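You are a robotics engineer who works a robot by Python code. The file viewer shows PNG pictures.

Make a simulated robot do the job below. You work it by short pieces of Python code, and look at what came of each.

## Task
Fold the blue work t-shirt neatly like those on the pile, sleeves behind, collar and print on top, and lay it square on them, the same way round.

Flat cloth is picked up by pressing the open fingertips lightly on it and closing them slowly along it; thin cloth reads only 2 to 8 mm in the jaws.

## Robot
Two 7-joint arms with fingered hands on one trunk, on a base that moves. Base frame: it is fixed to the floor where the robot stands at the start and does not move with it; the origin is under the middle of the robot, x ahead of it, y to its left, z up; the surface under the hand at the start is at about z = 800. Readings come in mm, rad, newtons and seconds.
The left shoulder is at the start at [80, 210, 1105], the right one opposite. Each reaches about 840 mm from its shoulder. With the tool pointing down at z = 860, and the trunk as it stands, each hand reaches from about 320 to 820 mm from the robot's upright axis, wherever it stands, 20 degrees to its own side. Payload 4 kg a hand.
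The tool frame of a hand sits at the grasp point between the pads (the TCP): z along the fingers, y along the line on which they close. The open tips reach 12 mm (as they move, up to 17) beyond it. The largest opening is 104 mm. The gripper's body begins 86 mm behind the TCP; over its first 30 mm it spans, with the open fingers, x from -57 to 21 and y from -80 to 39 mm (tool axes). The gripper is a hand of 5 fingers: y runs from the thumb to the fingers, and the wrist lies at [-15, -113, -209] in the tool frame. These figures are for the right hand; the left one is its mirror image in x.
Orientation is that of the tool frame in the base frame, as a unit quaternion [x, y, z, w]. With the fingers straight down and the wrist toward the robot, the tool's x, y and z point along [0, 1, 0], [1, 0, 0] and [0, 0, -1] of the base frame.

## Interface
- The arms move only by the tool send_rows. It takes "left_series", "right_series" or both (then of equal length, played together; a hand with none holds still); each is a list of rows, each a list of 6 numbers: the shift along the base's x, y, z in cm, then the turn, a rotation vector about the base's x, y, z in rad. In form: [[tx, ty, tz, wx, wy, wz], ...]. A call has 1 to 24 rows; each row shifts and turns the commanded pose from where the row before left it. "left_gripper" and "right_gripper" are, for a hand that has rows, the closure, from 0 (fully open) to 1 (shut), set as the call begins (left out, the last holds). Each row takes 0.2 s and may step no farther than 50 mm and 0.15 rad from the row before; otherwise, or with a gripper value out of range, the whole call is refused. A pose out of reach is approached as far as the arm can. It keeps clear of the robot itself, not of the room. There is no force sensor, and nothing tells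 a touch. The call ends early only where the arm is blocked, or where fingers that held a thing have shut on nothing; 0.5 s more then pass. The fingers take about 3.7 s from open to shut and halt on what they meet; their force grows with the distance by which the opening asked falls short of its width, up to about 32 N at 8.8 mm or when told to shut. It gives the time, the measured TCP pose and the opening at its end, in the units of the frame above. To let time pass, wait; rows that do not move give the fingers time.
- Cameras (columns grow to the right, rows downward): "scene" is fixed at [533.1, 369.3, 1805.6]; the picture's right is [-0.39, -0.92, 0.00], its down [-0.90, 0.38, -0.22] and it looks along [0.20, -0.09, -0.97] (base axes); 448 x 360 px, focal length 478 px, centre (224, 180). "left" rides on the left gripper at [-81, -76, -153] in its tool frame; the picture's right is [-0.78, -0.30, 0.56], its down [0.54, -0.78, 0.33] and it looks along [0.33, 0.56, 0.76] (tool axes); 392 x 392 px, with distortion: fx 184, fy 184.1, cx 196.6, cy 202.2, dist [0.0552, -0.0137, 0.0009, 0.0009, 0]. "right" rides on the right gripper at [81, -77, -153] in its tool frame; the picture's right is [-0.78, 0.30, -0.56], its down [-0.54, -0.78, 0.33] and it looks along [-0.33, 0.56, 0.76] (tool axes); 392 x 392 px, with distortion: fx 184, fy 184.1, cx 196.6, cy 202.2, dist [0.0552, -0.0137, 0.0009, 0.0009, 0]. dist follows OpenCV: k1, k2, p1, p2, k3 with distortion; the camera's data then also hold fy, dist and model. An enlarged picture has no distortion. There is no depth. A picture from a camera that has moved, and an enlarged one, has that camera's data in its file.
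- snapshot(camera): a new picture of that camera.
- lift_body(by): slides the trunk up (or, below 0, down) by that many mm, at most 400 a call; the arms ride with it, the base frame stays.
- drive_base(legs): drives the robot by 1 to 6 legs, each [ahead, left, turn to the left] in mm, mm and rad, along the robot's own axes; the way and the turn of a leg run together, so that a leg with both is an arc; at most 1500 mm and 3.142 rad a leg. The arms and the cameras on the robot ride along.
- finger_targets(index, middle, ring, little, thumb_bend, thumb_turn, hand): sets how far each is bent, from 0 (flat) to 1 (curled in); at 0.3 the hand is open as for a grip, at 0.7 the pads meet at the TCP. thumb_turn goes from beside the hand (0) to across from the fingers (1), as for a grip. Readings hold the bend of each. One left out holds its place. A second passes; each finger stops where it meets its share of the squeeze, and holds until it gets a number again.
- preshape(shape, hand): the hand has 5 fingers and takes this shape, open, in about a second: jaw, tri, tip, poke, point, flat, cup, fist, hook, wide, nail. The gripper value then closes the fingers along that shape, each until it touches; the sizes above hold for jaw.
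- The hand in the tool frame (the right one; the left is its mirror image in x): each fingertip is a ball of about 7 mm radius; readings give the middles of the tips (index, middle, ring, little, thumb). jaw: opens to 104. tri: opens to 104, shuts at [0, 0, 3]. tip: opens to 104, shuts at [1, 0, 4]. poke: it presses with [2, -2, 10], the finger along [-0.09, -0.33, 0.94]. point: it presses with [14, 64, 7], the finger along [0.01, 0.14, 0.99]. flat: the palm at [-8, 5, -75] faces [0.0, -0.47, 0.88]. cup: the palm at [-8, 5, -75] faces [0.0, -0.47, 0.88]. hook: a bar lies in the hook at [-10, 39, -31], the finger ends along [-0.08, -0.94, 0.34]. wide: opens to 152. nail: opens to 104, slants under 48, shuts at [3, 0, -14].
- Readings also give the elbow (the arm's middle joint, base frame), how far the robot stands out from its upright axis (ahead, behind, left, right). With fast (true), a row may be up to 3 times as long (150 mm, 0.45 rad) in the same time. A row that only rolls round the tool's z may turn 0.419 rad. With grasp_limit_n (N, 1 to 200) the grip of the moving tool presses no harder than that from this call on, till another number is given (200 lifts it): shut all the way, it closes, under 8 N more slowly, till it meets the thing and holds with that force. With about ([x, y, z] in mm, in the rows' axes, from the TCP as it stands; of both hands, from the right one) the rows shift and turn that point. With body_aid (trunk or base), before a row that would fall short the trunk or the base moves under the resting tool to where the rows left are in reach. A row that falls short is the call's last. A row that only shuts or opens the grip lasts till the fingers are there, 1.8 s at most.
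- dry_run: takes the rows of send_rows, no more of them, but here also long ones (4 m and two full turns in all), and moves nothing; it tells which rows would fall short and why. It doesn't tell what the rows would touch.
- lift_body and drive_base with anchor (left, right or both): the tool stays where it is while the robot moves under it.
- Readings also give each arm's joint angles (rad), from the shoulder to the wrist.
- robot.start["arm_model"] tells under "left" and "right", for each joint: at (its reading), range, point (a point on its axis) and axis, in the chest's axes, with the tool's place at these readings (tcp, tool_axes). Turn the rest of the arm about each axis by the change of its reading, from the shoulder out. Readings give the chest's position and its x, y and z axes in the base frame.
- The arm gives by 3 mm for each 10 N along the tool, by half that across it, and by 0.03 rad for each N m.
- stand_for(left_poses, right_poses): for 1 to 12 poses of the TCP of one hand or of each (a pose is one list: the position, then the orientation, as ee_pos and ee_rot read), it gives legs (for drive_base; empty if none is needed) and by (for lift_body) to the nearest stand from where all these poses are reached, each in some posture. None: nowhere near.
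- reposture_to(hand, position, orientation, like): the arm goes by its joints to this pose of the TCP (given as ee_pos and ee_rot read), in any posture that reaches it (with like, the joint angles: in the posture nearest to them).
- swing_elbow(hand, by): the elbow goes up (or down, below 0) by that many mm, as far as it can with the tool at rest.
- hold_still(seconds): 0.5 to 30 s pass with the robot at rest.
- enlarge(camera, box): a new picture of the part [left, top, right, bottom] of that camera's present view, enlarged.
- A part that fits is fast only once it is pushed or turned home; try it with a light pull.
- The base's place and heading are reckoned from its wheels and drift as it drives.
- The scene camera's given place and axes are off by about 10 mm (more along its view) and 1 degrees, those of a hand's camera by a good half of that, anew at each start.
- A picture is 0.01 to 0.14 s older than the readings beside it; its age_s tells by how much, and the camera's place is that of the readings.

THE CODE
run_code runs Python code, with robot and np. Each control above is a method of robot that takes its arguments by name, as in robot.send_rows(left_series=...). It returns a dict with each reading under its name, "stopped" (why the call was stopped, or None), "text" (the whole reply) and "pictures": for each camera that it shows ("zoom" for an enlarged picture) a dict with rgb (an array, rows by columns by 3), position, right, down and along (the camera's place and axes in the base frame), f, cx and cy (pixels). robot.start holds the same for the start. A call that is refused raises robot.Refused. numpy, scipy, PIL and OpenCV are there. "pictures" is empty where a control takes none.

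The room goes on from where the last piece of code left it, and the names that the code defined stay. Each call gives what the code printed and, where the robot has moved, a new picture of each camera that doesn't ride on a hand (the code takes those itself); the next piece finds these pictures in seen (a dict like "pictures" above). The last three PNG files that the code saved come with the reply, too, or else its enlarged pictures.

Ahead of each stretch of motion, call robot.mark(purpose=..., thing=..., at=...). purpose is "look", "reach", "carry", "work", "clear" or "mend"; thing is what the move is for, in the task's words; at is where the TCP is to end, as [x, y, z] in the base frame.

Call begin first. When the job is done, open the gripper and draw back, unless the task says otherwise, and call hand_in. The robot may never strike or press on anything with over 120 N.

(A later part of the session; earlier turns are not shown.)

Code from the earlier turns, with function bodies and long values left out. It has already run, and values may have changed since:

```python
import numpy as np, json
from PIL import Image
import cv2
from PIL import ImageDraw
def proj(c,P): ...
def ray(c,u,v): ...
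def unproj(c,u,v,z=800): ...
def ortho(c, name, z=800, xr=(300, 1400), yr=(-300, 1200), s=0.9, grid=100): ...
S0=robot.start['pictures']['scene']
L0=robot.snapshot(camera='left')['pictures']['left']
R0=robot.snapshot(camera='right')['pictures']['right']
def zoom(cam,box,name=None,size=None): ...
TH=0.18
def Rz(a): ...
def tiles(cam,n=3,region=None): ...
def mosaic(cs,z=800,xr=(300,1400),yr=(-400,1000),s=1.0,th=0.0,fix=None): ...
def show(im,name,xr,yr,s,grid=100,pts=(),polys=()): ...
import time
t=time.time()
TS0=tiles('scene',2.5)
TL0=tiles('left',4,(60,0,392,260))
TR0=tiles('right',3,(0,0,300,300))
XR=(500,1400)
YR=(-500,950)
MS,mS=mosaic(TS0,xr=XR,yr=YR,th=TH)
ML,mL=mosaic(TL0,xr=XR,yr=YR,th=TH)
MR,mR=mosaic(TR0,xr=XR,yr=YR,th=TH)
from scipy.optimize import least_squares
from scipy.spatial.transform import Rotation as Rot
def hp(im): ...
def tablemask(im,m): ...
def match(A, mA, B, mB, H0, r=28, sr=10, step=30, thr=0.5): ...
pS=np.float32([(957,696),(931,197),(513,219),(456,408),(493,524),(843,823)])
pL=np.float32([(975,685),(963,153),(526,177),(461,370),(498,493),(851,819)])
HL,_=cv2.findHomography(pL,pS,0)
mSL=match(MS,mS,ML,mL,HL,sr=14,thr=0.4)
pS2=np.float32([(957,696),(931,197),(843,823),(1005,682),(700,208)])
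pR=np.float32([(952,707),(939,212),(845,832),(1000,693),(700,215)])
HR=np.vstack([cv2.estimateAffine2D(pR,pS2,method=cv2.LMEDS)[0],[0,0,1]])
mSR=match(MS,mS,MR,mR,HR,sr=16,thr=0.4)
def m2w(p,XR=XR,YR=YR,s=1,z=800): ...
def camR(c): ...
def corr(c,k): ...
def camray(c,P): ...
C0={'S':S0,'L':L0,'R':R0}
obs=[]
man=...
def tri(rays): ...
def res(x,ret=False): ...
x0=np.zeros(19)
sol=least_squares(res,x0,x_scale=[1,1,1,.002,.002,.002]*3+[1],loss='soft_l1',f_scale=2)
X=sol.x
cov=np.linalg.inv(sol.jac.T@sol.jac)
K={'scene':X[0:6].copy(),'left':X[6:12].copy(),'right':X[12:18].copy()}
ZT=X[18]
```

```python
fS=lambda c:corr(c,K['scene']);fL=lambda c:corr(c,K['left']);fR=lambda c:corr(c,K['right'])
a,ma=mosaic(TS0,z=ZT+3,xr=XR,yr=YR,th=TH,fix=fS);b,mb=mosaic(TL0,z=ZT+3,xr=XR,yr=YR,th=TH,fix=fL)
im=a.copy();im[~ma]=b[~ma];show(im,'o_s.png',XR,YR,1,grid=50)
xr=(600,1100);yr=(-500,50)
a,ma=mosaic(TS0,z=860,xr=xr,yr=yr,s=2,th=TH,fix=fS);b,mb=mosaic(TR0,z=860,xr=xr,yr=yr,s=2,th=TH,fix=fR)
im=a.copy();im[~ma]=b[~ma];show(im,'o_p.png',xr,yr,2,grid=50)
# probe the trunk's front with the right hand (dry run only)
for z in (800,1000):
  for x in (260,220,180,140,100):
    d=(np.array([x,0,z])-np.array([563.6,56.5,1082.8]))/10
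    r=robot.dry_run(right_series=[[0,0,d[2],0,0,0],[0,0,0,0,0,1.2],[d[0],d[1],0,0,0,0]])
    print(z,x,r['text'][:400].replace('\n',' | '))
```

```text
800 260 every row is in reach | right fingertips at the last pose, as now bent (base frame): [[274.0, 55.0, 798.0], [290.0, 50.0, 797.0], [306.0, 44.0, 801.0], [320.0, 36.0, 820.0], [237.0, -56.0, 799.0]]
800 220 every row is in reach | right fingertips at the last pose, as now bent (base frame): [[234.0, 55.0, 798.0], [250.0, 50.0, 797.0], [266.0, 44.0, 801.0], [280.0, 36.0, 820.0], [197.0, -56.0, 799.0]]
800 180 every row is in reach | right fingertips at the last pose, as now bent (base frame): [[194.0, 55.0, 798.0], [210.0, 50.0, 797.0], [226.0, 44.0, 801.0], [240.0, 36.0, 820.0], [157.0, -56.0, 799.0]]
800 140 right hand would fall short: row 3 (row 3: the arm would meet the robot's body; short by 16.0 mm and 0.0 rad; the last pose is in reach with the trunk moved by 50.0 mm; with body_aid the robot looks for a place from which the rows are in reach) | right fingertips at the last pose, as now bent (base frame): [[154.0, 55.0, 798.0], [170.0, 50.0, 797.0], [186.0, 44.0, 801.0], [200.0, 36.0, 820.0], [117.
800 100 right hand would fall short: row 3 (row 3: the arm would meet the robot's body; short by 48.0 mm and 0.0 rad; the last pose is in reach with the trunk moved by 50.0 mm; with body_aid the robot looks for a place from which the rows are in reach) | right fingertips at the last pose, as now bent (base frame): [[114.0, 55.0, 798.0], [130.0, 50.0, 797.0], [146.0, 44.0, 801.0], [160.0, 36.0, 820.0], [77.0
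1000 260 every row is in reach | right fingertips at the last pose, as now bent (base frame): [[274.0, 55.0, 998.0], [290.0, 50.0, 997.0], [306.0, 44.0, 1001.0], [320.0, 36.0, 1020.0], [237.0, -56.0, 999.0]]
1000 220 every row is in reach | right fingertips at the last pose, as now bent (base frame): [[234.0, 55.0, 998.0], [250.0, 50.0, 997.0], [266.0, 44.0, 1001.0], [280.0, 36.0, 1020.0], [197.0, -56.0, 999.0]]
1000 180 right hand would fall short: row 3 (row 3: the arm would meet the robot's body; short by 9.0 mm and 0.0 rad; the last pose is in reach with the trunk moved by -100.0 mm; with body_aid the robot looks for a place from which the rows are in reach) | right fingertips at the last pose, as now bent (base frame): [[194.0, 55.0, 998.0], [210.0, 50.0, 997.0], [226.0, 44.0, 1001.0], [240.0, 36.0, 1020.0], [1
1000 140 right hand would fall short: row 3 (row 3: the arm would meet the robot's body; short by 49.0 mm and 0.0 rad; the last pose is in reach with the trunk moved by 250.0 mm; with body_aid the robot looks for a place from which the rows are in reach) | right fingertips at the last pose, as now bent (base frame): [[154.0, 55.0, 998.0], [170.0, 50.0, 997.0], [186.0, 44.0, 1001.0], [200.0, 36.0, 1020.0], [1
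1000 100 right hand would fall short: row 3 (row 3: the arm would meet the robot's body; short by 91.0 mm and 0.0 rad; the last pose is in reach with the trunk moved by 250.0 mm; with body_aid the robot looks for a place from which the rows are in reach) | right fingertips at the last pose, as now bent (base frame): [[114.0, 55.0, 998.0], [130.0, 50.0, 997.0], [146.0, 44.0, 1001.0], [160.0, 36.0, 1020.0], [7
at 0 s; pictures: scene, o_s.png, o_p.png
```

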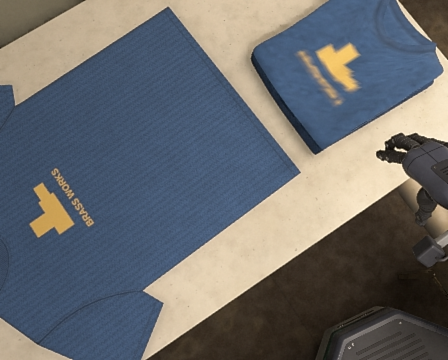

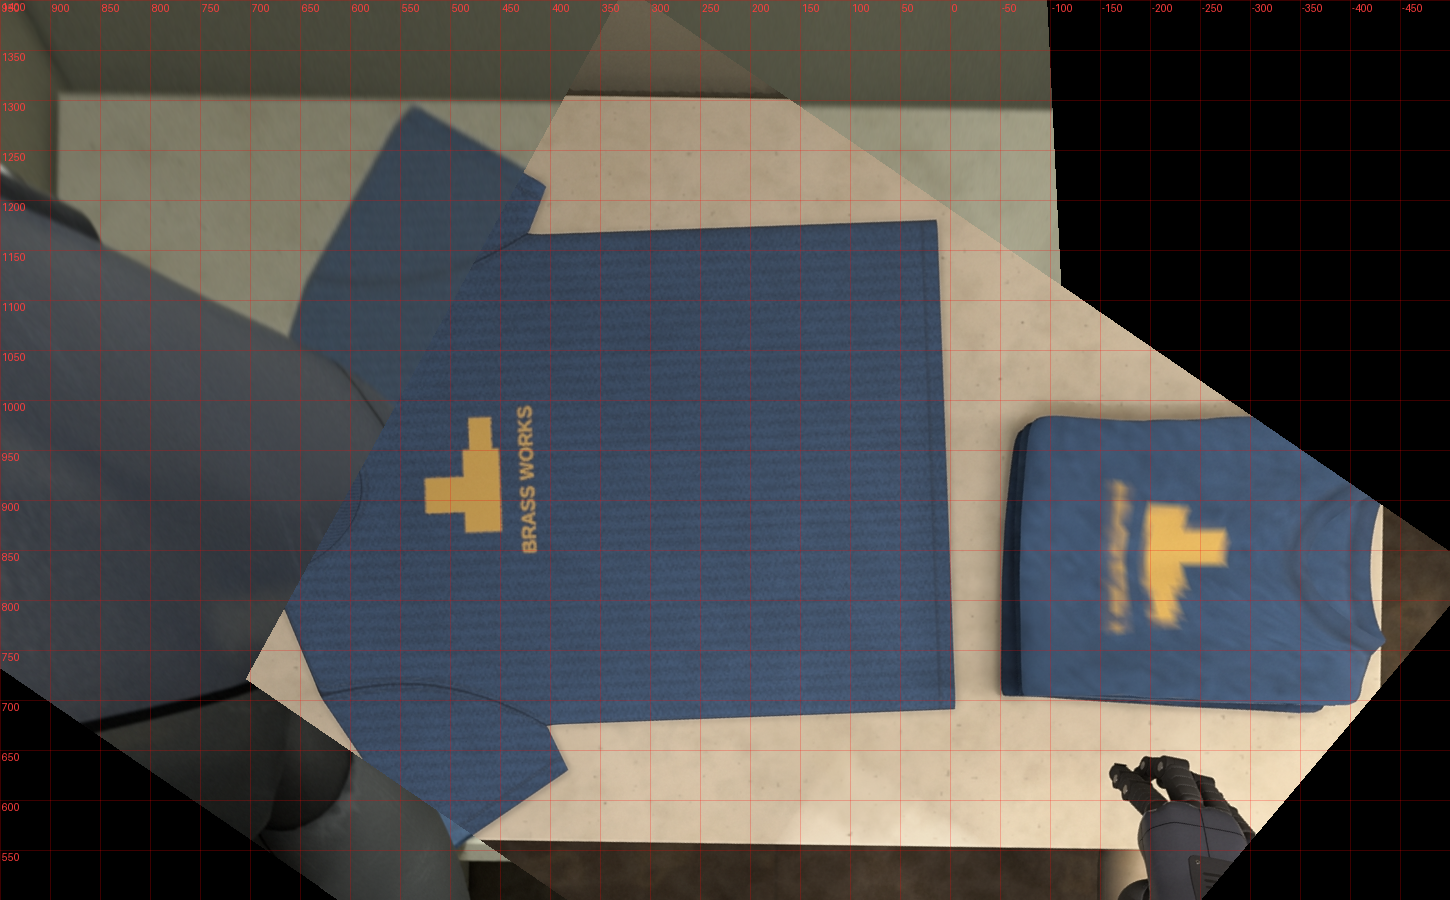

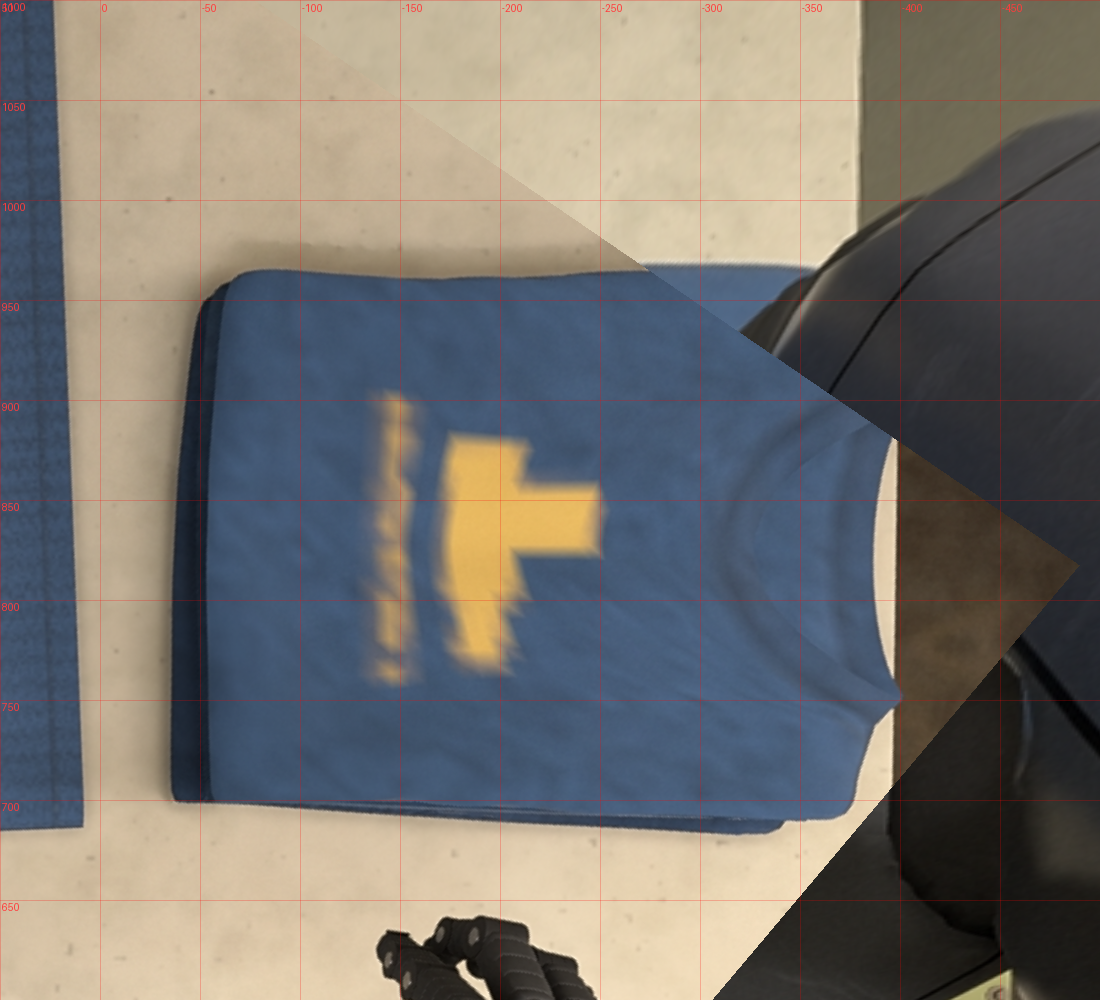

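```python
R0_=np.array([[0,1,0],[1,0,0],[0,0,-1.]]).T
def Ry(a): return Rot.from_rotvec([0,a,0]).as_matrix()
def Rx(a): return Rot.from_rotvec([a,0,0]).as_matrix()
def T2B(p): return Rz(TH)@np.asarray(p,float)
def B2T(p): return Rz(-TH)@np.asarray(p,float)
def ori(yaw=0,tilt=0,roll=0): # degrees, in the table frame; tilt: fingers forward; roll about the tool's closing line
    return Rz(TH+np.radians(yaw))@Ry(-np.radians(tilt))@Rx(np.radians(roll))@R0_
ST=dict(robot.start)
AM=robot.start['arm_model']
def fk(h,q):
    m=AM[h];R=np.eye(3);t=np.zeros(3);pts=[]
    for i in range(7):
        a=np.array(m['axis'][i]);a=a/np.linalg.norm(a);p=np.array(m['point'][i])
        pts.append(R@p+t)
        Ri=Rot.from_rotvec(a*(q[i]-m['at'][i])).as_matrix()
        t=R@(p-Ri@p)+t;R=R@Ri
    return R@np.array(m['tcp'])+t,R@np.array(m['tool_axes']).T,pts
p,R,pts=fk('left',AM['left']['at']);print([np.linalg.norm(pts[i+1]-pts[i]).round() for i in range(6)],np.linalg.norm(pts[3]-pts[1]),np.linalg.norm(pts[5]-pts[3]),R.T@(pts[5]-p))
def rel_dry(poses,stand,dz):
    # poses: {hand:[(p_table,R_base),...]}; stand=(u,v,heading in table frame); dry run as if the robot stood there with the trunk dz higher than now
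    bx,by,bh=ST['robot x, y, heading'];Rb=Rz(bh)@Rz(-(TH+stand[2]));o=T2B([stand[0],stand[1],0]);kw={}
    for h,ps in poses.items():
        p0=np.array(ST[h+'_ee_pos']);Rr=Rot.from_quat(ST[h+'_ee_rot']).as_matrix();rows=[]
        for p,R in ps:
            p1=Rb@(T2B(p)-o)+np.array([bx,by,-dz]);R1=Rb@R
            rows.append(list((p1-p0)/10)+list(Rot.from_matrix(R1@Rr.T).as_rotvec()));p0,Rr=p1,R1
        kw[h+'_series']=[[float(x) for x in r] for r in rows]
    t=robot.dry_run(**kw)['text']
    return ' | '.join(l for l in t.split('\n') if 'fingertips' not in l)
for dz in (0,100,200):
    P={'left':[([1050,630,900],ori(2)),([1050,630,820],ori(2)),([1100,625,1100],ori(0,35)),([1190,620,1340],ori(0,60)),([950,620,1100],ori(0,45)),([700,620,840],ori(0,30))],
       'right':[([1070,43,900],ori(2)),([1070,43,820],ori(2)),([1110,38,1100],ori(0,35)),([1190,33,1340],ori(0,60)),([950,33,1100],ori(0,45)),([700,33,840],ori(0,30))]}
    print(dz,rel_dry(P,(380,285,0),dz))
for dz in (-80,0,100):
  for u in (1150,1175,1200):
    P={'left':[([u,530,900],ori(0)),([u,530,820],ori(0))],'right':[([1060,43,900],ori(0)),([1060,43,820],ori(0))]}
    print(dz,u,rel_dry(P,(380,285,0),dz))
```

```text
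[np.float64(70.0), np.float64(90.0), np.float64(211.0), np.float64(98.0), np.float64(204.0), np.float64(70.0)] 300.6439921235746 300.60781759628276 [  15.1 -113.5 -209.1]
0 left hand would fall short: row 1, 2, 3, 4, 5 (row 1: joint 1, 2 at its end (1 is at the shoulder); short by 208.0 mm and 0.017 rad; another posture of the arm reaches the last pose; with body_aid the robot looks for a place from which the rows are in reach) | right hand would fall short: row 6 (row 6: the arm would meet the robot's body; short by 137.0 mm and 0.105 rad; another posture of the arm reaches the last pose; with body_aid the robot looks for a place from which the rows are in reach)
100 left hand would fall short: row 1, 2, 3, 4, 5 (row 1: joint 1, 2 at its end (1 is at the shoulder); short by 175.0 mm and 0.017 rad; another posture of the arm reaches the last pose; with body_aid the robot looks for a place from which the rows are in reach)
200 left hand would fall short: row 1, 2, 3, 4, 5 (row 1: joint 1, 2 at its end (1 is at the shoulder); short by 171.0 mm and 0.0 rad; another posture of the arm reaches the last pose; with body_aid the robot looks for a place from which the rows are in reach)
-80 1150 left hand would fall short: row 1, 2 (row 1: joint 1, 2 at its end (1 is at the shoulder); short by 382.0 mm and 0.0 rad; another posture of the arm reaches the last pose; with body_aid the robot looks for a place from which the rows are in reach)
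-80 1175 left hand would fall short: row 1, 2 (row 1: joint 1, 2 at its end (1 is at the shoulder); short by 406.0 mm and 0.0 rad; no clear posture reaches the last pose from here; it does with the base 100.0 mm ahead and 0.0 to the left; it does with the tool turned by [0.0, -0.262, 0.0] rad about the base axes; with body_aid the robot looks for a place from which the rows are in reach)
-80 1200 left hand would fall short: row 1, 2 (row 1: joint 1, 2 at its end (1 is at the shoulder); short by 430.0 mm and 0.0 rad; no clear posture reaches the last pose from here; it does with the base 100.0 mm ahead and 0.0 to the left; it does with the tool turned by [0.0, -0.524, 0.0] rad about the base axes; with body_aid the robot looks for a place from which the rows are in reach)
0 1150 left hand would fall short: row 1, 2 (row 1: joint 1, 2 at its end (1 is at the shoulder); short by 353.0 mm and 0.0 rad; another posture of the arm reaches the last pose; with body_aid the robot looks for a place from which the rows are in reach)
0 1175 left hand would fall short: row 1, 2 (row 1: joint 1, 2 at its end (1 is at the shoulder); short by 377.0 mm and 0.0 rad; no clear posture reaches the last pose from here; it does with the base 100.0 mm ahead and 0.0 to the left; it does with the tool turned by [0.367, -0.367, 0.0] rad about the base axes; with body_aid the robot looks for a place from which the rows are in reach)
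0 1200 left hand would fall short: row 1, 2 (row 1: joint 1, 2 at its end (1 is at the shoulder); short by 403.0 mm and 0.0 rad; no clear posture reaches the last pose from here; it does with the base 100.0 mm ahead and 0.0 to the left; with body_aid the robot looks for a place from which the rows are in reach)
100 1150 left hand would fall short: row 1, 2 (row 1: joint 1, 2 at its end (1 is at the shoulder); short by 327.0 mm and 0.0 rad; the last pose is in reach with the trunk moved by -50.0 mm; with body_aid the robot looks for a place from which the rows are in reach)
100 1175 left hand would fall short: row 1, 2 (row 1: joint 1, 2 at its end (1 is at the shoulder); short by 354.0 mm and 0.0 rad; no clear posture reaches the last pose from here; it does with the base 100.0 mm ahead and 0.0 to the left; with body_aid the robot looks for a place from which the rows are in reach)
100 1200 left hand would fall short: row 1, 2 (row 1: joint 1, 2 at its end (1 is at the shoulder); short by 379.0 mm and 0.0 rad; no clear posture reaches the last pose from here; it does with the base 100.0 mm ahead and 0.0 to the left; with body_aid the robot looks for a place from which the rows are in reach)
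at 0 s; pictures: scene
```

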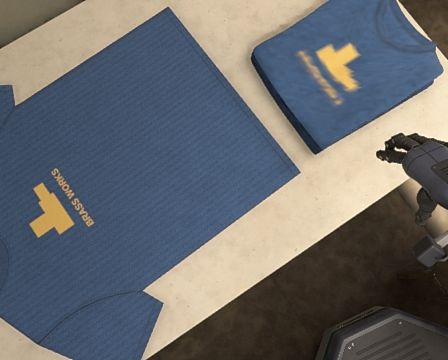

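```python
def ik(h,p,R,q0,w=0.05):
    lo,hi=np.array(AM[h]['range']).T
    q0=np.clip(q0,lo+1e-3,hi-1e-3)
    def f(q):
        a,B,_=fk(h,q);return np.r_[(a-p),300*Rot.from_matrix(B@R.T).as_rotvec(),w*20*(q-q0)]
    s=least_squares(f,q0,bounds=(lo,hi));return s.x,np.linalg.norm(f(s.x)[:6])
def to_chest(p,R,stand,dz):
    Rb=Rz(-(TH+stand[2]));o=T2B([stand[0],stand[1],1104.5+dz]);return Rb@(T2B(p)-o)-np.array([2,0,0]),Rb@R
def follow(h,ps,stand,dz,q,n=4,show=True):
    prev=None
    for p,R in ps:
        p=np.array(p,float)
        for t in ([1] if prev is None else np.linspace(0,1,n+1)[1:]):
            if prev is None: pp,RR=p,R
            else: pp=prev[0]*(1-t)+p*t;RR=Rot.from_rotvec(t*Rot.from_matrix(R@prev[1].T).as_rotvec()).as_matrix()@prev[1]
            q,e=ik(h,*to_chest(pp,RR,stand,dz),q)
        prev=(p,R)
        el=B2T(Rz(TH+stand[2])@fk(h,q)[2][3])+np.array([stand[0],stand[1],1104.5+dz])
        if show: print(h,p,'q',np.array2string(q,precision=2),'err %.1f'%e,'elbow',el)
    return q
stand=(385,285,0)
for dz in (150,):
  for q0 in ([0.7,1.2,-1.2,1.1,1.0,-1.2,0.6],[0.5,0.9,-0.6,1.1,0.5,-1.4,0.2]):
    P={'left':[([1050,630,900],ori(2)),([1050,630,820],ori(2)),([1100,625,1100],ori(0,35)),([1190,620,1340],ori(0,60)),([950,620,1100],ori(0,45)),([700,620,840],ori(0,30)),([1160,530,820],ori(0))],
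       'right':[([1070,43,900],ori(2)),([1070,43,820],ori(2)),([1110,38,1100],ori(0,35)),([1190,33,1340],ori(0,60)),([950,33,1100],ori(0,45)),([700,33,840],ori(0,30))]}
    follow('left',P['left'],stand,dz,np.array(q0))
  follow('right',[([385+563,285+56,1083+dz],ori(0))]+P['right'],stand,dz,np.array(AM['right']['at']))
```

```text
left [1050.  630.  900.] q [ 0.78  1.11 -1.3   0.95  0.93 -0.87  0.21] err 0.0 elbow [ 638.5  695.3 1118. ]
left [1050.  630.  820.] q [ 0.71  1.01 -1.32  0.75  0.93 -0.68  0.12] err 0.0 elbow [ 641.6  671.5 1091.5]
left [1100.  625. 1100.] q [ 0.93  1.12 -1.13  1.32  0.65 -0.62  0.36] err 0.0 elbow [ 608.6  717.3 1117.1]
left [1190.  620. 1340.] q [ 0.66  1.46 -0.94  0.95  0.65 -0.34  0.39] err 0.0 elbow [ 686.7  689.5 1212.1]
left [ 950.  620. 1100.] q [ 1.5   0.75 -1.34  1.94  0.5  -0.59  0.28] err 0.0 elbow [ 458.5  694.9 1031.9]
left [700. 620. 840.] q [ 1.79 -0.5  -0.24  1.87  1.06 -1.49 -1.74] err 0.0 elbow [ 493.9  336.5 1000.5]
left [1160.  530.  820.] q [ 0.1   1.17 -0.55  0.03  0.63 -0.53 -0.13] err 24.1 elbow [ 730.9  529.9 1124.1]
left [1050.  630.  900.] q [ 0.58  0.87 -0.61  0.95  0.5  -1.06 -0.06] err 0.0 elbow [ 639.9  623.7 1049.9]
left [1050.  630.  820.] q [ 0.54  0.82 -0.62  0.75  0.52 -0.84 -0.13] err 0.0 elbow [ 635.2  610.3 1038.2]
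left [1100.  625. 1100.] q [ 0.65  0.86 -0.52  1.32  0.53 -0.81 -0.08] err 0.0 elbow [ 630.1  632.3 1047.3]
left [1190.  620. 1340.] q [ 0.47  1.31 -0.42  0.95  0.63 -0.48 -0.1 ] err 0.0 elbow [ 713.   631.4 1161.5]
left [ 950.  620. 1100.] q [ 0.92  0.34 -0.49  1.94  0.64 -0.86 -0.34] err 0.0 elbow [506.8 567.  966.8]
left [700. 620. 840.] q [ 1.17 -0.48  0.1   1.87  1.25 -1.22 -1.62] err 0.0 elbow [404.5 350.2 997.2]
left [1160.  530.  820.] q [ 0.09  1.17 -0.32  0.03  0.41 -0.53 -0.14] err 24.1 elbow [ 730.5  524.8 1121.8]
right [ 948.  341. 1233.] q [-0.03  1.81 -1.21  1.13  1.04 -1.71  1.04] err 0.0 elbow [ 756.2   62.6 1319. ]
right [1070.   43.  900.] q [ 0.59  1.18 -1.45  0.95  0.93 -0.84  0.43] err 0.0 elbow [ 681.6  -97.2 1139. ]
right [1070.   43.  820.] q [ 0.51  1.07 -1.47  0.75  0.91 -0.66  0.38] err 0.0 elbow [ 681.4  -72.1 1108.3]
right [1110.   38. 1100.] q [ 0.77  1.18 -1.25  1.38  0.36 -0.72  0.78] err 0.0 elbow [ 647.1 -130.9 1133.6]
right [1190.   33. 1340.] q [ 0.56  1.48 -1.02  1.05  0.25 -0.47  0.84] err 0.0 elbow [ 705.5  -99.8 1216.8]
right [ 950.   33. 1100.] q [ 1.33  0.8  -1.5   2.05  0.01 -0.75  0.8 ] err 0.0 elbow [ 495.1 -139.5 1044.8]
right [700.  33. 840.] q [ 1.87  1.12 -2.57  2.04 -0.74 -0.55  1.68] err 77.6 elbow [ 371.4 -188.7 1139.1]
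at 0 s; pictures: none, as the robot has not moved
```

```python
import re
p0=np.array(ST['right_ee_pos'])
for z in (850,780,700,620):
  for yaw,roll in ((1.57,-0.9),):
    Rt=Rz(yaw)@Rx(-roll)@R0_
    w=Rot.from_matrix(Rt@R0_.T).as_rotvec()
    p1=np.array([260,0,z]);p2=np.array([20,0,z])
    r=robot.dry_run(right_series=[[float(a) for a in list((p1-p0)/10)+list(w)],[float(a) for a in list((p2-p1)/10)+[0,0,0]]])
    print(z,Rt[:,2],r['text'][:170])
print(r.keys())
```

```text
850 [-0.8  0.  -0.6] every row is in reach
right fingertips at the last pose, as now bent (base frame): [[13.0, 57.0, 853.0], [23.0, 58.0, 840.0], [36.0, 58.0, 829.0], [60.0, 56.0, 829.0], [1
780 [-0.8  0.  -0.6] every row is in reach
right fingertips at the last pose, as now bent (base frame): [[13.0, 57.0, 783.0], [23.0, 58.0, 770.0], [36.0, 58.0, 759.0], [60.0, 56.0, 759.0], [1
700 [-0.8  0.  -0.6] every row is in reach
right fingertips at the last pose, as now bent (base frame): [[13.0, 57.0, 703.0], [23.0, 58.0, 690.0], [36.0, 58.0, 679.0], [60.0, 56.0, 679.0], [1
620 [-0.8  0.  -0.6] every row is in reach
right fingertips at the last pose, as now bent (base frame): [[13.0, 57.0, 623.0], [23.0, 58.0, 610.0], [36.0, 58.0, 599.0], [60.0, 56.0, 599.0], [1
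dict_keys(['stopped', 'text', 'every row is in reach', 'right fingertips at the last pose, as now bent (base frame)', 'pictures'])
at 0 s; pictures: scene
```

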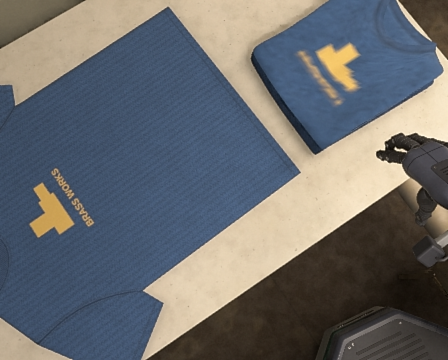

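```python
for su in (385,350):
 for dz in (250,350):
  for v in (33,-55):
    P={'right':[([1070,v,820+dz-50],ori(2)),([1200,v,1340],ori(0,50)),([950,v,1100],ori(0,40)),([800,v,940],ori(0,35)),([715,v,835],ori(0,30))]}
    print(su,dz,v,rel_dry(P,(su,285,0),dz)[:200])
```

```text
385 250 33 every row is in reach
385 250 -55 every row is in reach
385 350 33 every row is in reach
385 350 -55 every row is in reach
350 250 33 every row is in reach
350 250 -55 every row is in reach
350 350 33 every row is in reach
350 350 -55 every row is in reach
at 0 s; pictures: scene
```

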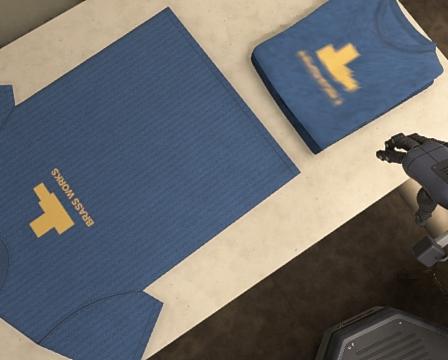

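```python
qs=np.array(AM['left']['at'])
for tgt in ([600,330,-110],[450,330,-90]):
  for q0 in ([0.7,1.0,-1.0,1.1,0.8,-1.2,0.2],):
    qt,e=ik('left',np.array(tgt,float),R0_,np.array(q0));print(tgt,np.array2string(qt,precision=2),e)
    for t in np.linspace(0,1,9):
        p,R,pts=fk('left',qs*(1-t)+qt*t);print('  ',p,pts[3],pts[5])
print(robot.dry_run(left_series=[[15,-8,0,0,0,0],[15,0,0,0,0,0]])['text'][:300])
```

```text
[600, 330, -110] [ 0.82  1.33 -0.84  1.36  0.93 -1.57  0.23] 0.0023209090364393337
   [260.1 404.  -86.3] [  -2.8  464.7 -134.6] [145.9 418.3 122.5]
   [ 237.6  384.2 -202.1] [ -46.7  388.1 -206. ] [152.8 476.8   0.6]
   [ 249.9  307.1 -282.3] [ -43.5  300.2 -258.9] [ 167.7  469.4 -128.1]
   [ 309.7  212.6 -300.4] [   5.7  227.3 -290.8] [ 225.1  415.9 -209. ]
   [ 394.9  141.6 -258.5] [  87.2  191.2 -299.5] [ 317.8  361.8 -209.6]
   [ 474.   110.9 -188.3] [ 178.   203.  -282.9] [ 406.1  333.6 -137.2]
   [ 534.8  122.1 -131.8] [ 250.8  260.4 -239.8] [458.9 325.2 -32.7]
   [ 581.4  187.8 -111.1] [ 282.7  345.8 -171.4] [479.2 324.9  55.1]
   [ 600.  330. -110.] [262.9 430.2 -82.8] [486.5 345.1  99.1]
[450, 330, -90] [ 1.13  1.24 -0.75  1.9   1.1  -1.86  0.37] 0.005650844106804794
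   [260.1 404.  -86.3] [  -2.8  464.7 -134.6] [145.9 418.3 122.5]
   [ 222.2  375.3 -196.4] [ -54.6  385.2 -203.6] [141.8 460.5  11.3]
   [ 225.5  297.6 -257.8] [ -54.4  294.4 -255.5] [145.  450.6 -93.7]
   [ 276.4  219.7 -257.5] [  -4.9  222.5 -288.2] [ 184.1  412.8 -152.4]
   [ 346.3  175.8 -207.2] [  76.4  193.3 -299.8] [ 248.7  384.  -143.9]
   [ 403.6  168.9 -138.1] [ 161.5  217.3 -288.1] [304.  376.7 -76.8]
   [438.7 188.4 -85.6] [ 220.4  288.  -251.9] [327.9 373.8  15.4]
   [456.8 236.7 -71. ] [ 230.4  382.2 -191.6] [331.  358.8  90.6]
   [450. 330. -90.] [ 185.6  466.  -111. ] [336.6 345.1 119.2]
left hand would fall short: row 1, 2 (row 1: joint 1, 2, 3, 6 at its end (1 is at the shoulder); short by 43.0 mm and 0.0 rad; another posture of the arm reaches the last pose; with body_aid the robot looks for a place from which the rows are in reach)
left fingertips at the last pose, as now bent (
at 0 s; pictures: scene
```

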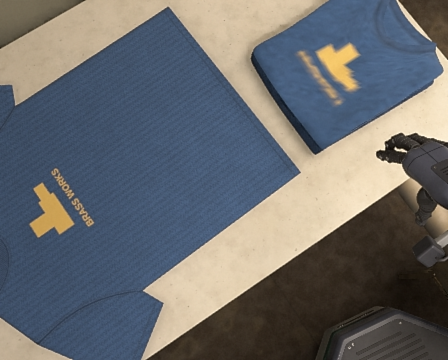

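```python
def upd(r):
    for k,v in r.items():
        if k not in ('pictures','text'): ST[k]=v
    return r
def pose(h): return np.array(ST[h+'_ee_pos'],float),Rot.from_quat(ST[h+'_ee_rot']).as_matrix()
def rep():
    print('t',ST.get('clock'),'stopped',ST.get('stopped'),'base',ST['robot x, y, heading'],'chest',ST['chest position'])
    for h in ('left','right'):
        p,R=pose(h);print(h,'T',B2T(p),'z-axis',np.array2string(B2T(R[:,2]),precision=2),'w',ST[h+'_width'],'elbow',B2T(ST[h+'_elbow']),'q',ST[h+'_joint angles'])
robot.mark(purpose='reach',thing='blue work t-shirt',at=[float(a) for a in T2B([1050,630,900])])
upd(robot.lift_body(by=180));rep()
TL1=tiles('left',4,(60,0,392,260));TR1=tiles('right',3,(0,0,300,300))
tgt=np.array([600,340,1200.]);qt,e=ik('left',tgt-np.array(ST['chest position']),R0_,np.array([0.7,1.0,-1.0,1.1,0.8,-1.2,0.2]));print(np.array2string(qt,precision=2),e)
try:
    r=upd(robot.reposture_to(hand='left',position=[float(a) for a in tgt],orientation=[float(a) for a in Rot.from_matrix(R0_).as_quat()],like=[float(a) for a in qt]));rep()
except robot.Refused as ex: print('refused',ex)
q=robot.snapshot(camera='left')['pictures']['left'];Image.fromarray(q['rgb']).resize((900,900),Image.LANCZOS).save('l.png')
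q=robot.snapshot(camera='right')['pictures']['right'];Image.fromarray(q['rgb']).resize((900,900),Image.LANCZOS).save('r.png')
```

```text
t 2.7 stopped None base [0.0, 1.5, -0.001] chest [3.0, 1.9, 1283.7]
left T [ 333.9  353.1 1194.9] z-axis [-0. -0. -1.] w 103.6 elbow [  82.4  458.7 1149. ] q [-1.307, -1.161, 2.562, 2.142, 1.613, -1.967, 0.096]
right T [ 565.4  -45.  1261.6] z-axis [-0. -0. -1.] w 103.6 elbow [ 326.9 -287.3 1349. ] q [-0.017, 1.813, -1.203, 1.141, 1.044, -1.717, 1.042]
[ 0.83  1.39 -0.81  1.32  0.97 -1.61  0.22] 0.0024350666948502
refused it found no way there; nothing moved
at 3 s; pictures: scene, l.png, r.png
```

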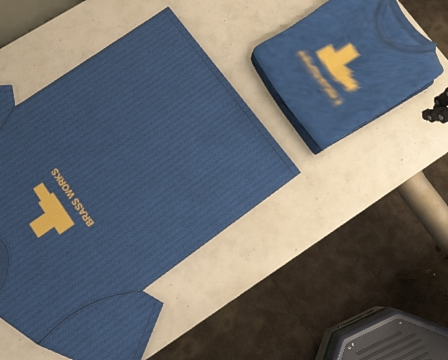

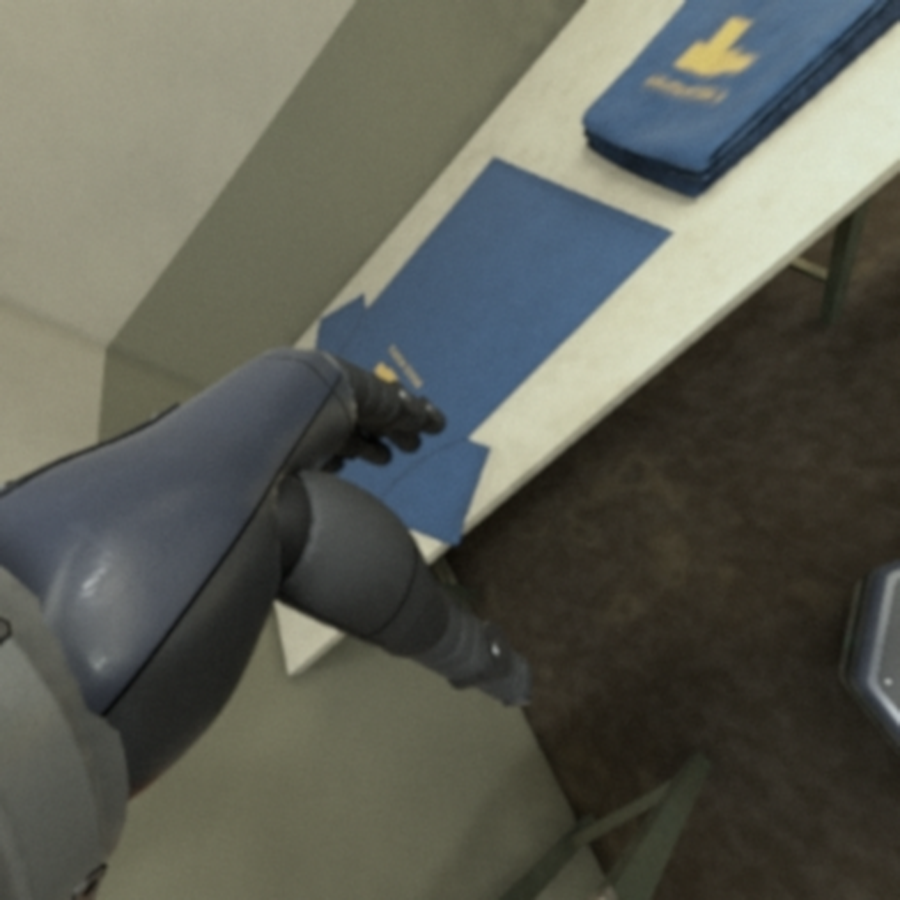

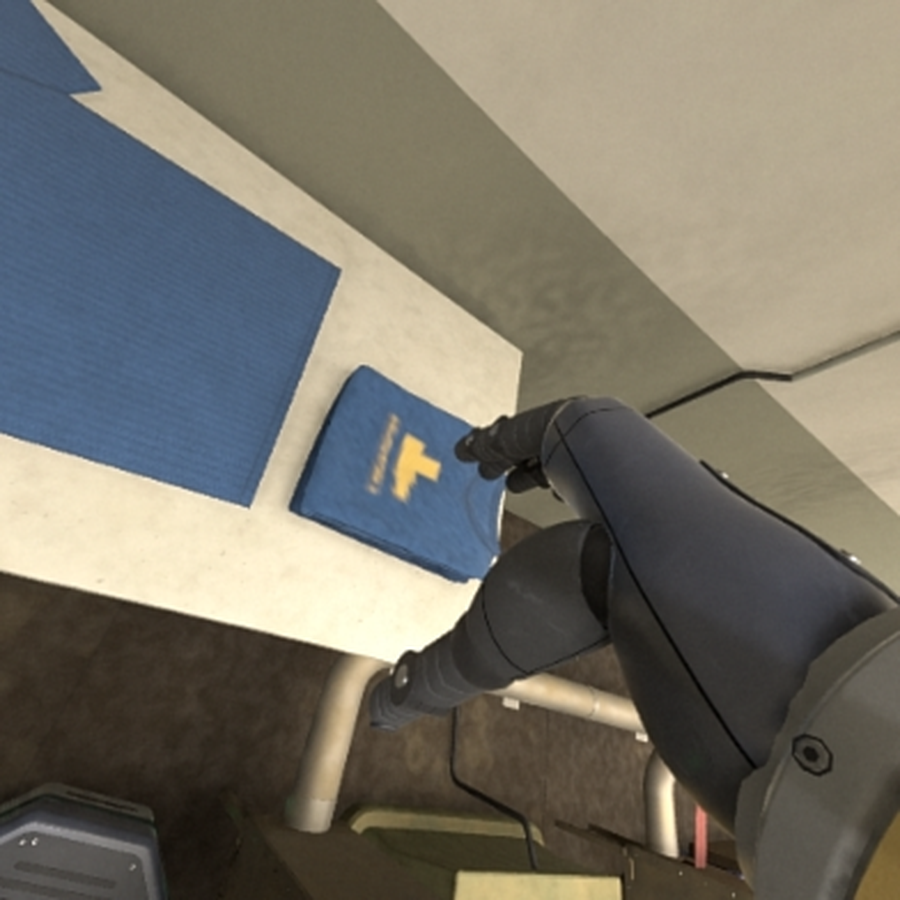

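```python
qs=np.array(ST['left_joint angles']);ps=fk('left',qs)[0];out=[]
for x in (450,550,650):
 for y in (250,340):
  for z in (-200,-260,-320):
   for tilt in (0,25):
    for q0 in ([0.7,1.0,-1.0,1.1,0.8,-1.2,0.2],[0.0,0.7,0.3,1.1,0.2,-1.4,0.0],[-0.6,0.7,1.2,1.1,0.2,-1.4,0.0]):
     tgt=np.array([x,y,z],float);qt,e=ik('left',tgt,Ry(-np.radians(tilt))@R0_,np.array(q0))
     if e>1: continue
     P=np.array([fk('left',qs*(1-t)+qt*t)[0] for t in np.linspace(0,1,15)])
     d=(tgt-ps)/np.linalg.norm(tgt-ps);dev=np.linalg.norm(np.cross(P-ps,d),axis=1).max();sink=min(ps[2],z)-P[:,2].min()
     out.append((sink,dev,x,y,z,tilt,qt))
for o in sorted(out,key=lambda o:max(o[0]/50,o[1]/200))[:25]: print(round(o[0]),round(o[1]),o[2:6],np.array2string(o[6],precision=2))
```

```text
12 92 (450, 340, -320, 25) [-0.49 -0.18  1.06  1.99  0.72 -0.95 -0.6 ]
24 125 (450, 250, -320, 25) [-0.59 -0.35  0.71  2.11  0.26 -0.76 -0.03]
38 111 (450, 340, -260, 25) [-0.54  0.14  1.29  2.11  0.58 -1.32 -0.7 ]
44 121 (450, 250, -260, 25) [-0.67 -0.19  0.89  2.25  0.29 -1.04 -0.12]
44 154 (450, 340, -320, 25) [ 0.17 -0.09  0.48  1.99  0.7  -1.03 -0.71]
47 146 (450, 250, -320, 0) [-0.7   0.29  1.04  2.01 -0.01 -1.56 -0.41]
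17 193 (450, 250, -320, 0) [ 1.36  0.61 -1.47  2.01  0.44 -1.38  0.36]
48 147 (550, 250, -320, 25) [-0.76  0.2   1.08  1.81  0.24 -0.9  -0.45]
19 208 (450, 340, -320, 0) [ 1.5   0.59 -1.28  1.9   0.62 -1.36  0.02]
54 215 (450, 340, -260, 0) [ 1.37  0.73 -1.11  1.96  0.72 -1.52  0.11]
56 166 (450, 250, -320, 25) [-0.02 -0.25  0.27  2.11  0.34 -0.81 -0.29]
36 224 (550, 250, -320, 0) [ 0.93  0.75 -1.15  1.64  0.49 -1.3   0.36]
56 204 (450, 250, -260, 0) [ 1.18  0.7  -1.21  2.08  0.54 -1.59  0.39]
59 161 (550, 340, -320, 25) [-0.42  0.37  1.12  1.71  0.43 -1.08 -0.87]
32 236 (550, 340, -320, 0) [ 1.09  0.79 -1.1   1.54  0.65 -1.24  0.11]
61 165 (450, 340, -320, 0) [-0.33  0.44  1.03  1.9   0.06 -1.64 -0.74]
53 261 (650, 250, -320, 0) [ 0.64  0.97 -1.05  1.18  0.61 -1.13  0.34]
68 243 (550, 340, -260, 0) [ 1.05  0.91 -1.03  1.59  0.74 -1.37  0.17]
69 229 (550, 250, -260, 0) [ 0.89  0.89 -1.08  1.7   0.6  -1.44  0.41]
70 193 (450, 250, -320, 0) [-0.02  0.17  0.26  2.01  0.11 -1.55 -0.21]
71 198 (450, 340, -320, 0) [ 0.19  0.28  0.37  1.9   0.24 -1.6  -0.51]
52 285 (650, 340, -320, 0) [ 0.77  1.01 -1.01  1.08  0.75 -1.07  0.09]
73 229 (450, 340, -320, 25) [ 1.12 -0.09 -0.42  1.99  0.68 -1.08 -0.78]
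73 245 (550, 340, -320, 25) [ 1.28  0.31 -0.97  1.71  0.57 -0.83 -0.32]
76 174 (450, 340, -260, 25) [ 0.2   0.05  0.49  2.11  0.62 -1.26 -0.61]
at 3 s; pictures: none, as the robot has not moved
```

```python
for via in ([([760,630,1080],ori(0,10)),([835,620,965],ori(0,25))],[([740,600,1080],ori(0,15)),([800,560,950],ori(0,25))],[([760,630,1050],ori(0,0)),([835,620,940],ori(0,0))],[([740,630,1050],ori(0,20)),([780,620,930],ori(0,25))]):
    P={'left':via+[([950,620,920],ori(0,12)),([1050,625,900],ori(2)),([1050,625,820],ori(2))]}
    print(rel_dry(P,(385,290,0),0)[:250])
    follow('left',[([719,643,1195],ori(-10))]+P['left'],(385,290,0),179,qs,n=8)
```

```text
every row is in reach
left [ 719.  643. 1195.] q [-1.67 -1.15  2.55  2.11  1.47 -1.97  0.16] err 0.0 elbow [ 479.   765.8 1147.3]
left [ 760.  630. 1080.] q [-1.49 -0.54  2.16  2.3   0.84 -1.66 -0.06] err 0.0 elbow [ 435.3  642.6 1021.6]
left [835. 620. 965.] q [-1.34  0.22  2.13  2.01  0.62 -1.17 -0.91] err 0.0 elbow [464.7 419.9 993.8]
left [950. 620. 920.] q [-1.87 -0.72  1.75  1.54  0.56 -0.82  0.2 ] err 0.0 elbow [ 501.6  691.6 1056.9]
left [1050.  625.  900.] q [-1.87 -0.93  1.57  1.42  0.76 -0.67  0.3 ] err 109.5 elbow [ 514.3  734.4 1104.9]
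left [1050.  625.  820.] q [-1.87 -0.76  1.57  1.29  0.64 -0.55  0.23] err 116.4 elbow [ 504.3  701.5 1066.2]
every row is in reach
left [ 719.  643. 1195.] q [-1.67 -1.15  2.55  2.11  1.47 -1.97  0.16] err 0.0 elbow [ 479.   765.8 1147.3]
left [ 740.  600. 1080.] q [-1.37 -0.27  2.11  2.45  0.74 -1.68 -0.21] err 0.0 elbow [432.4 565.1 992.4]
left [800. 560. 950.] q [-1.55  0.58  2.43  2.14  0.59 -1.13 -1.18] err 0.0 elbow [ 453.2  321.6 1041.1]
left [950. 620. 920.] q [-1.87 -0.72  1.75  1.54  0.56 -0.82  0.2 ] err 0.0 elbow [ 501.6  691.6 1056.8]
left [1050.  625.  900.] q [-1.87 -0.93  1.57  1.42  0.76 -0.67  0.3 ] err 109.5 elbow [ 514.3  734.4 1104.9]
left [1050.  625.  820.] q [-1.87 -0.76  1.57  1.29  0.64 -0.55  0.23] err 116.4 elbow [ 504.3  701.5 1066.2]
left hand would fall short: row 4, 5 (row 4: joint 1 at its end (1 is at the shoulder); short by 99.0 mm and 0.209 rad; another posture of the arm reaches the last pose; with body_aid the robot looks for a place from which the rows are in reach)
left [ 719.  643. 1195.] q [-1.67 -1.15  2.55  2.11  1.47 -1.97  0.16] err 0.0 elbow [ 479.   765.8 1147.3]
left [ 760.  630. 1050.] q [-1.55 -0.64  2.06  2.21  0.81 -1.71  0.04] err 0.0 elbow [ 441.9  670.9 1038.6]
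left [835. 620. 940.] q [-1.63 -0.46  1.86  1.88  0.52 -1.34 -0.06] err 0.0 elbow [ 451.5  628.7 1013.2]
left [950. 620. 920.] q [-1.87 -0.72  1.75  1.54  0.56 -0.82  0.2 ] err 0.0 elbow [ 501.6  691.6 1056.9]
left [1050.  625.  900.] q [-1.87 -0.93  1.57  1.42  0.76 -0.67  0.3 ] err 109.5 elbow [ 514.3  734.4 1104.9]
left [1050.  625.  820.] q [-1.87 -0.76  1.57  1.29  0.64 -0.55  0.23] err 116.4 elbow [ 504.3  701.5 1066.2]
every row is in reach
left [ 719.  643. 1195.] q [-1.67 -1.15  2.55  2.11  1.47 -1.97  0.16] err 0.0 elbow [ 479.   765.8 1147.3]
left [ 740.  630. 1050.] q [-1.28  0.03  2.28  2.36  0.76 -1.64 -0.66] err 0.0 elbow [455.2 473.  984.5]
left [780. 620. 930.] q [-1.35  0.44  2.46  2.03  0.75 -1.3  -1.29] err 0.0 elbow [ 482.6  358.  1018.9]
left [950. 620. 920.] q [-1.87 -0.72  1.75  1.54  0.56 -0.82  0.2 ] err 0.0 elbow [ 501.6  691.5 1056.8]
left [1050.  625.  900.] q [-1.87 -0.93  1.57  1.42  0.76 -0.67  0.3 ] err 109.5 elbow [ 514.3  734.4 1104.9]
left [1050.  625.  820.] q [-1.87 -0.76  1.57  1.29  0.64 -0.55  0.23] err 116.4 elbow [ 504.3  701.5 1066.2]
at 3 s; pictures: scene
```

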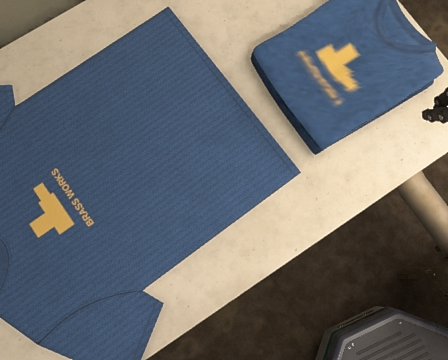

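```python
def legs_to(wps):
    x,y,h=ST['robot x, y, heading'];legs=[]
    for (u,v,a) in wps:
        p=T2B([u,v,0]);a=a+TH;d=(Rz(-h)@(p-np.array([x,y,0])))[:2];th=a-h
        V=np.eye(2) if abs(th)<1e-6 else np.array([[np.sin(th),-(1-np.cos(th))],[1-np.cos(th),np.sin(th)]])/th
        l=np.linalg.solve(V,d);legs.append([float(l[0]),float(l[1]),float(th)]);x,y,h=p[0],p[1],a
    return legs
lg=legs_to([(230,70,-0.08),(385,290,0)]);print(lg)
r=upd(robot.drive_base(legs=lg));rep();print(r['text'][:300])
def snap(c,name=None,size=900):
    q=robot.snapshot(camera=c)['pictures'][c]
    if name:
        I=Image.fromarray(q['rgb']);I.resize((size,int(size*I.height/I.width)),Image.LANCZOS).save(name)
    return q
snap('left','l.png');snap('right','r.png');
```

```text
[[218.95403864876533, 97.87809965605868, 0.10099999999999999], [146.1173245142115, 226.08265414920376, 0.08]]
t 6.7 stopped None base [334.4, 352.5, 0.167] chest [333.2, 356.2, 1283.8]
left T [ 659.6  691.3 1195.6] z-axis [-0. -0. -1.] w 103.6 elbow [ 395.4  754.4 1149. ] q [-1.307, -1.162, 2.566, 2.143, 1.618, -1.969, 0.099]
right T [ 953.2  337.  1262.3] z-axis [-0. -0. -1.] w 103.6 elbow [ 758.7   58.1 1349. ] q [-0.017, 1.813, -1.203, 1.143, 1.044, -1.719, 1.042]
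clock: 6.7
left_ee_pos: [525.2, 798.2, 1195.6]
left_ee_rot: [0.645, 0.764, -0.002, 0.001]
left_width: 103.6
left_shape: jaw
left_bend: [0.3, 0.3, 0.3, 0.3, 0.3, 0.97]
left_fingertips: [[-6.0, 57.4, 3.3], [10.8, 59.2, 4.2], [28.0, 59.7, 0.7], [42.6, 57.2, -19.1], [-0.2, -58.9, 3.0]]
left_joint angles
at 7 s; pictures: scene, l.png, r.png
```

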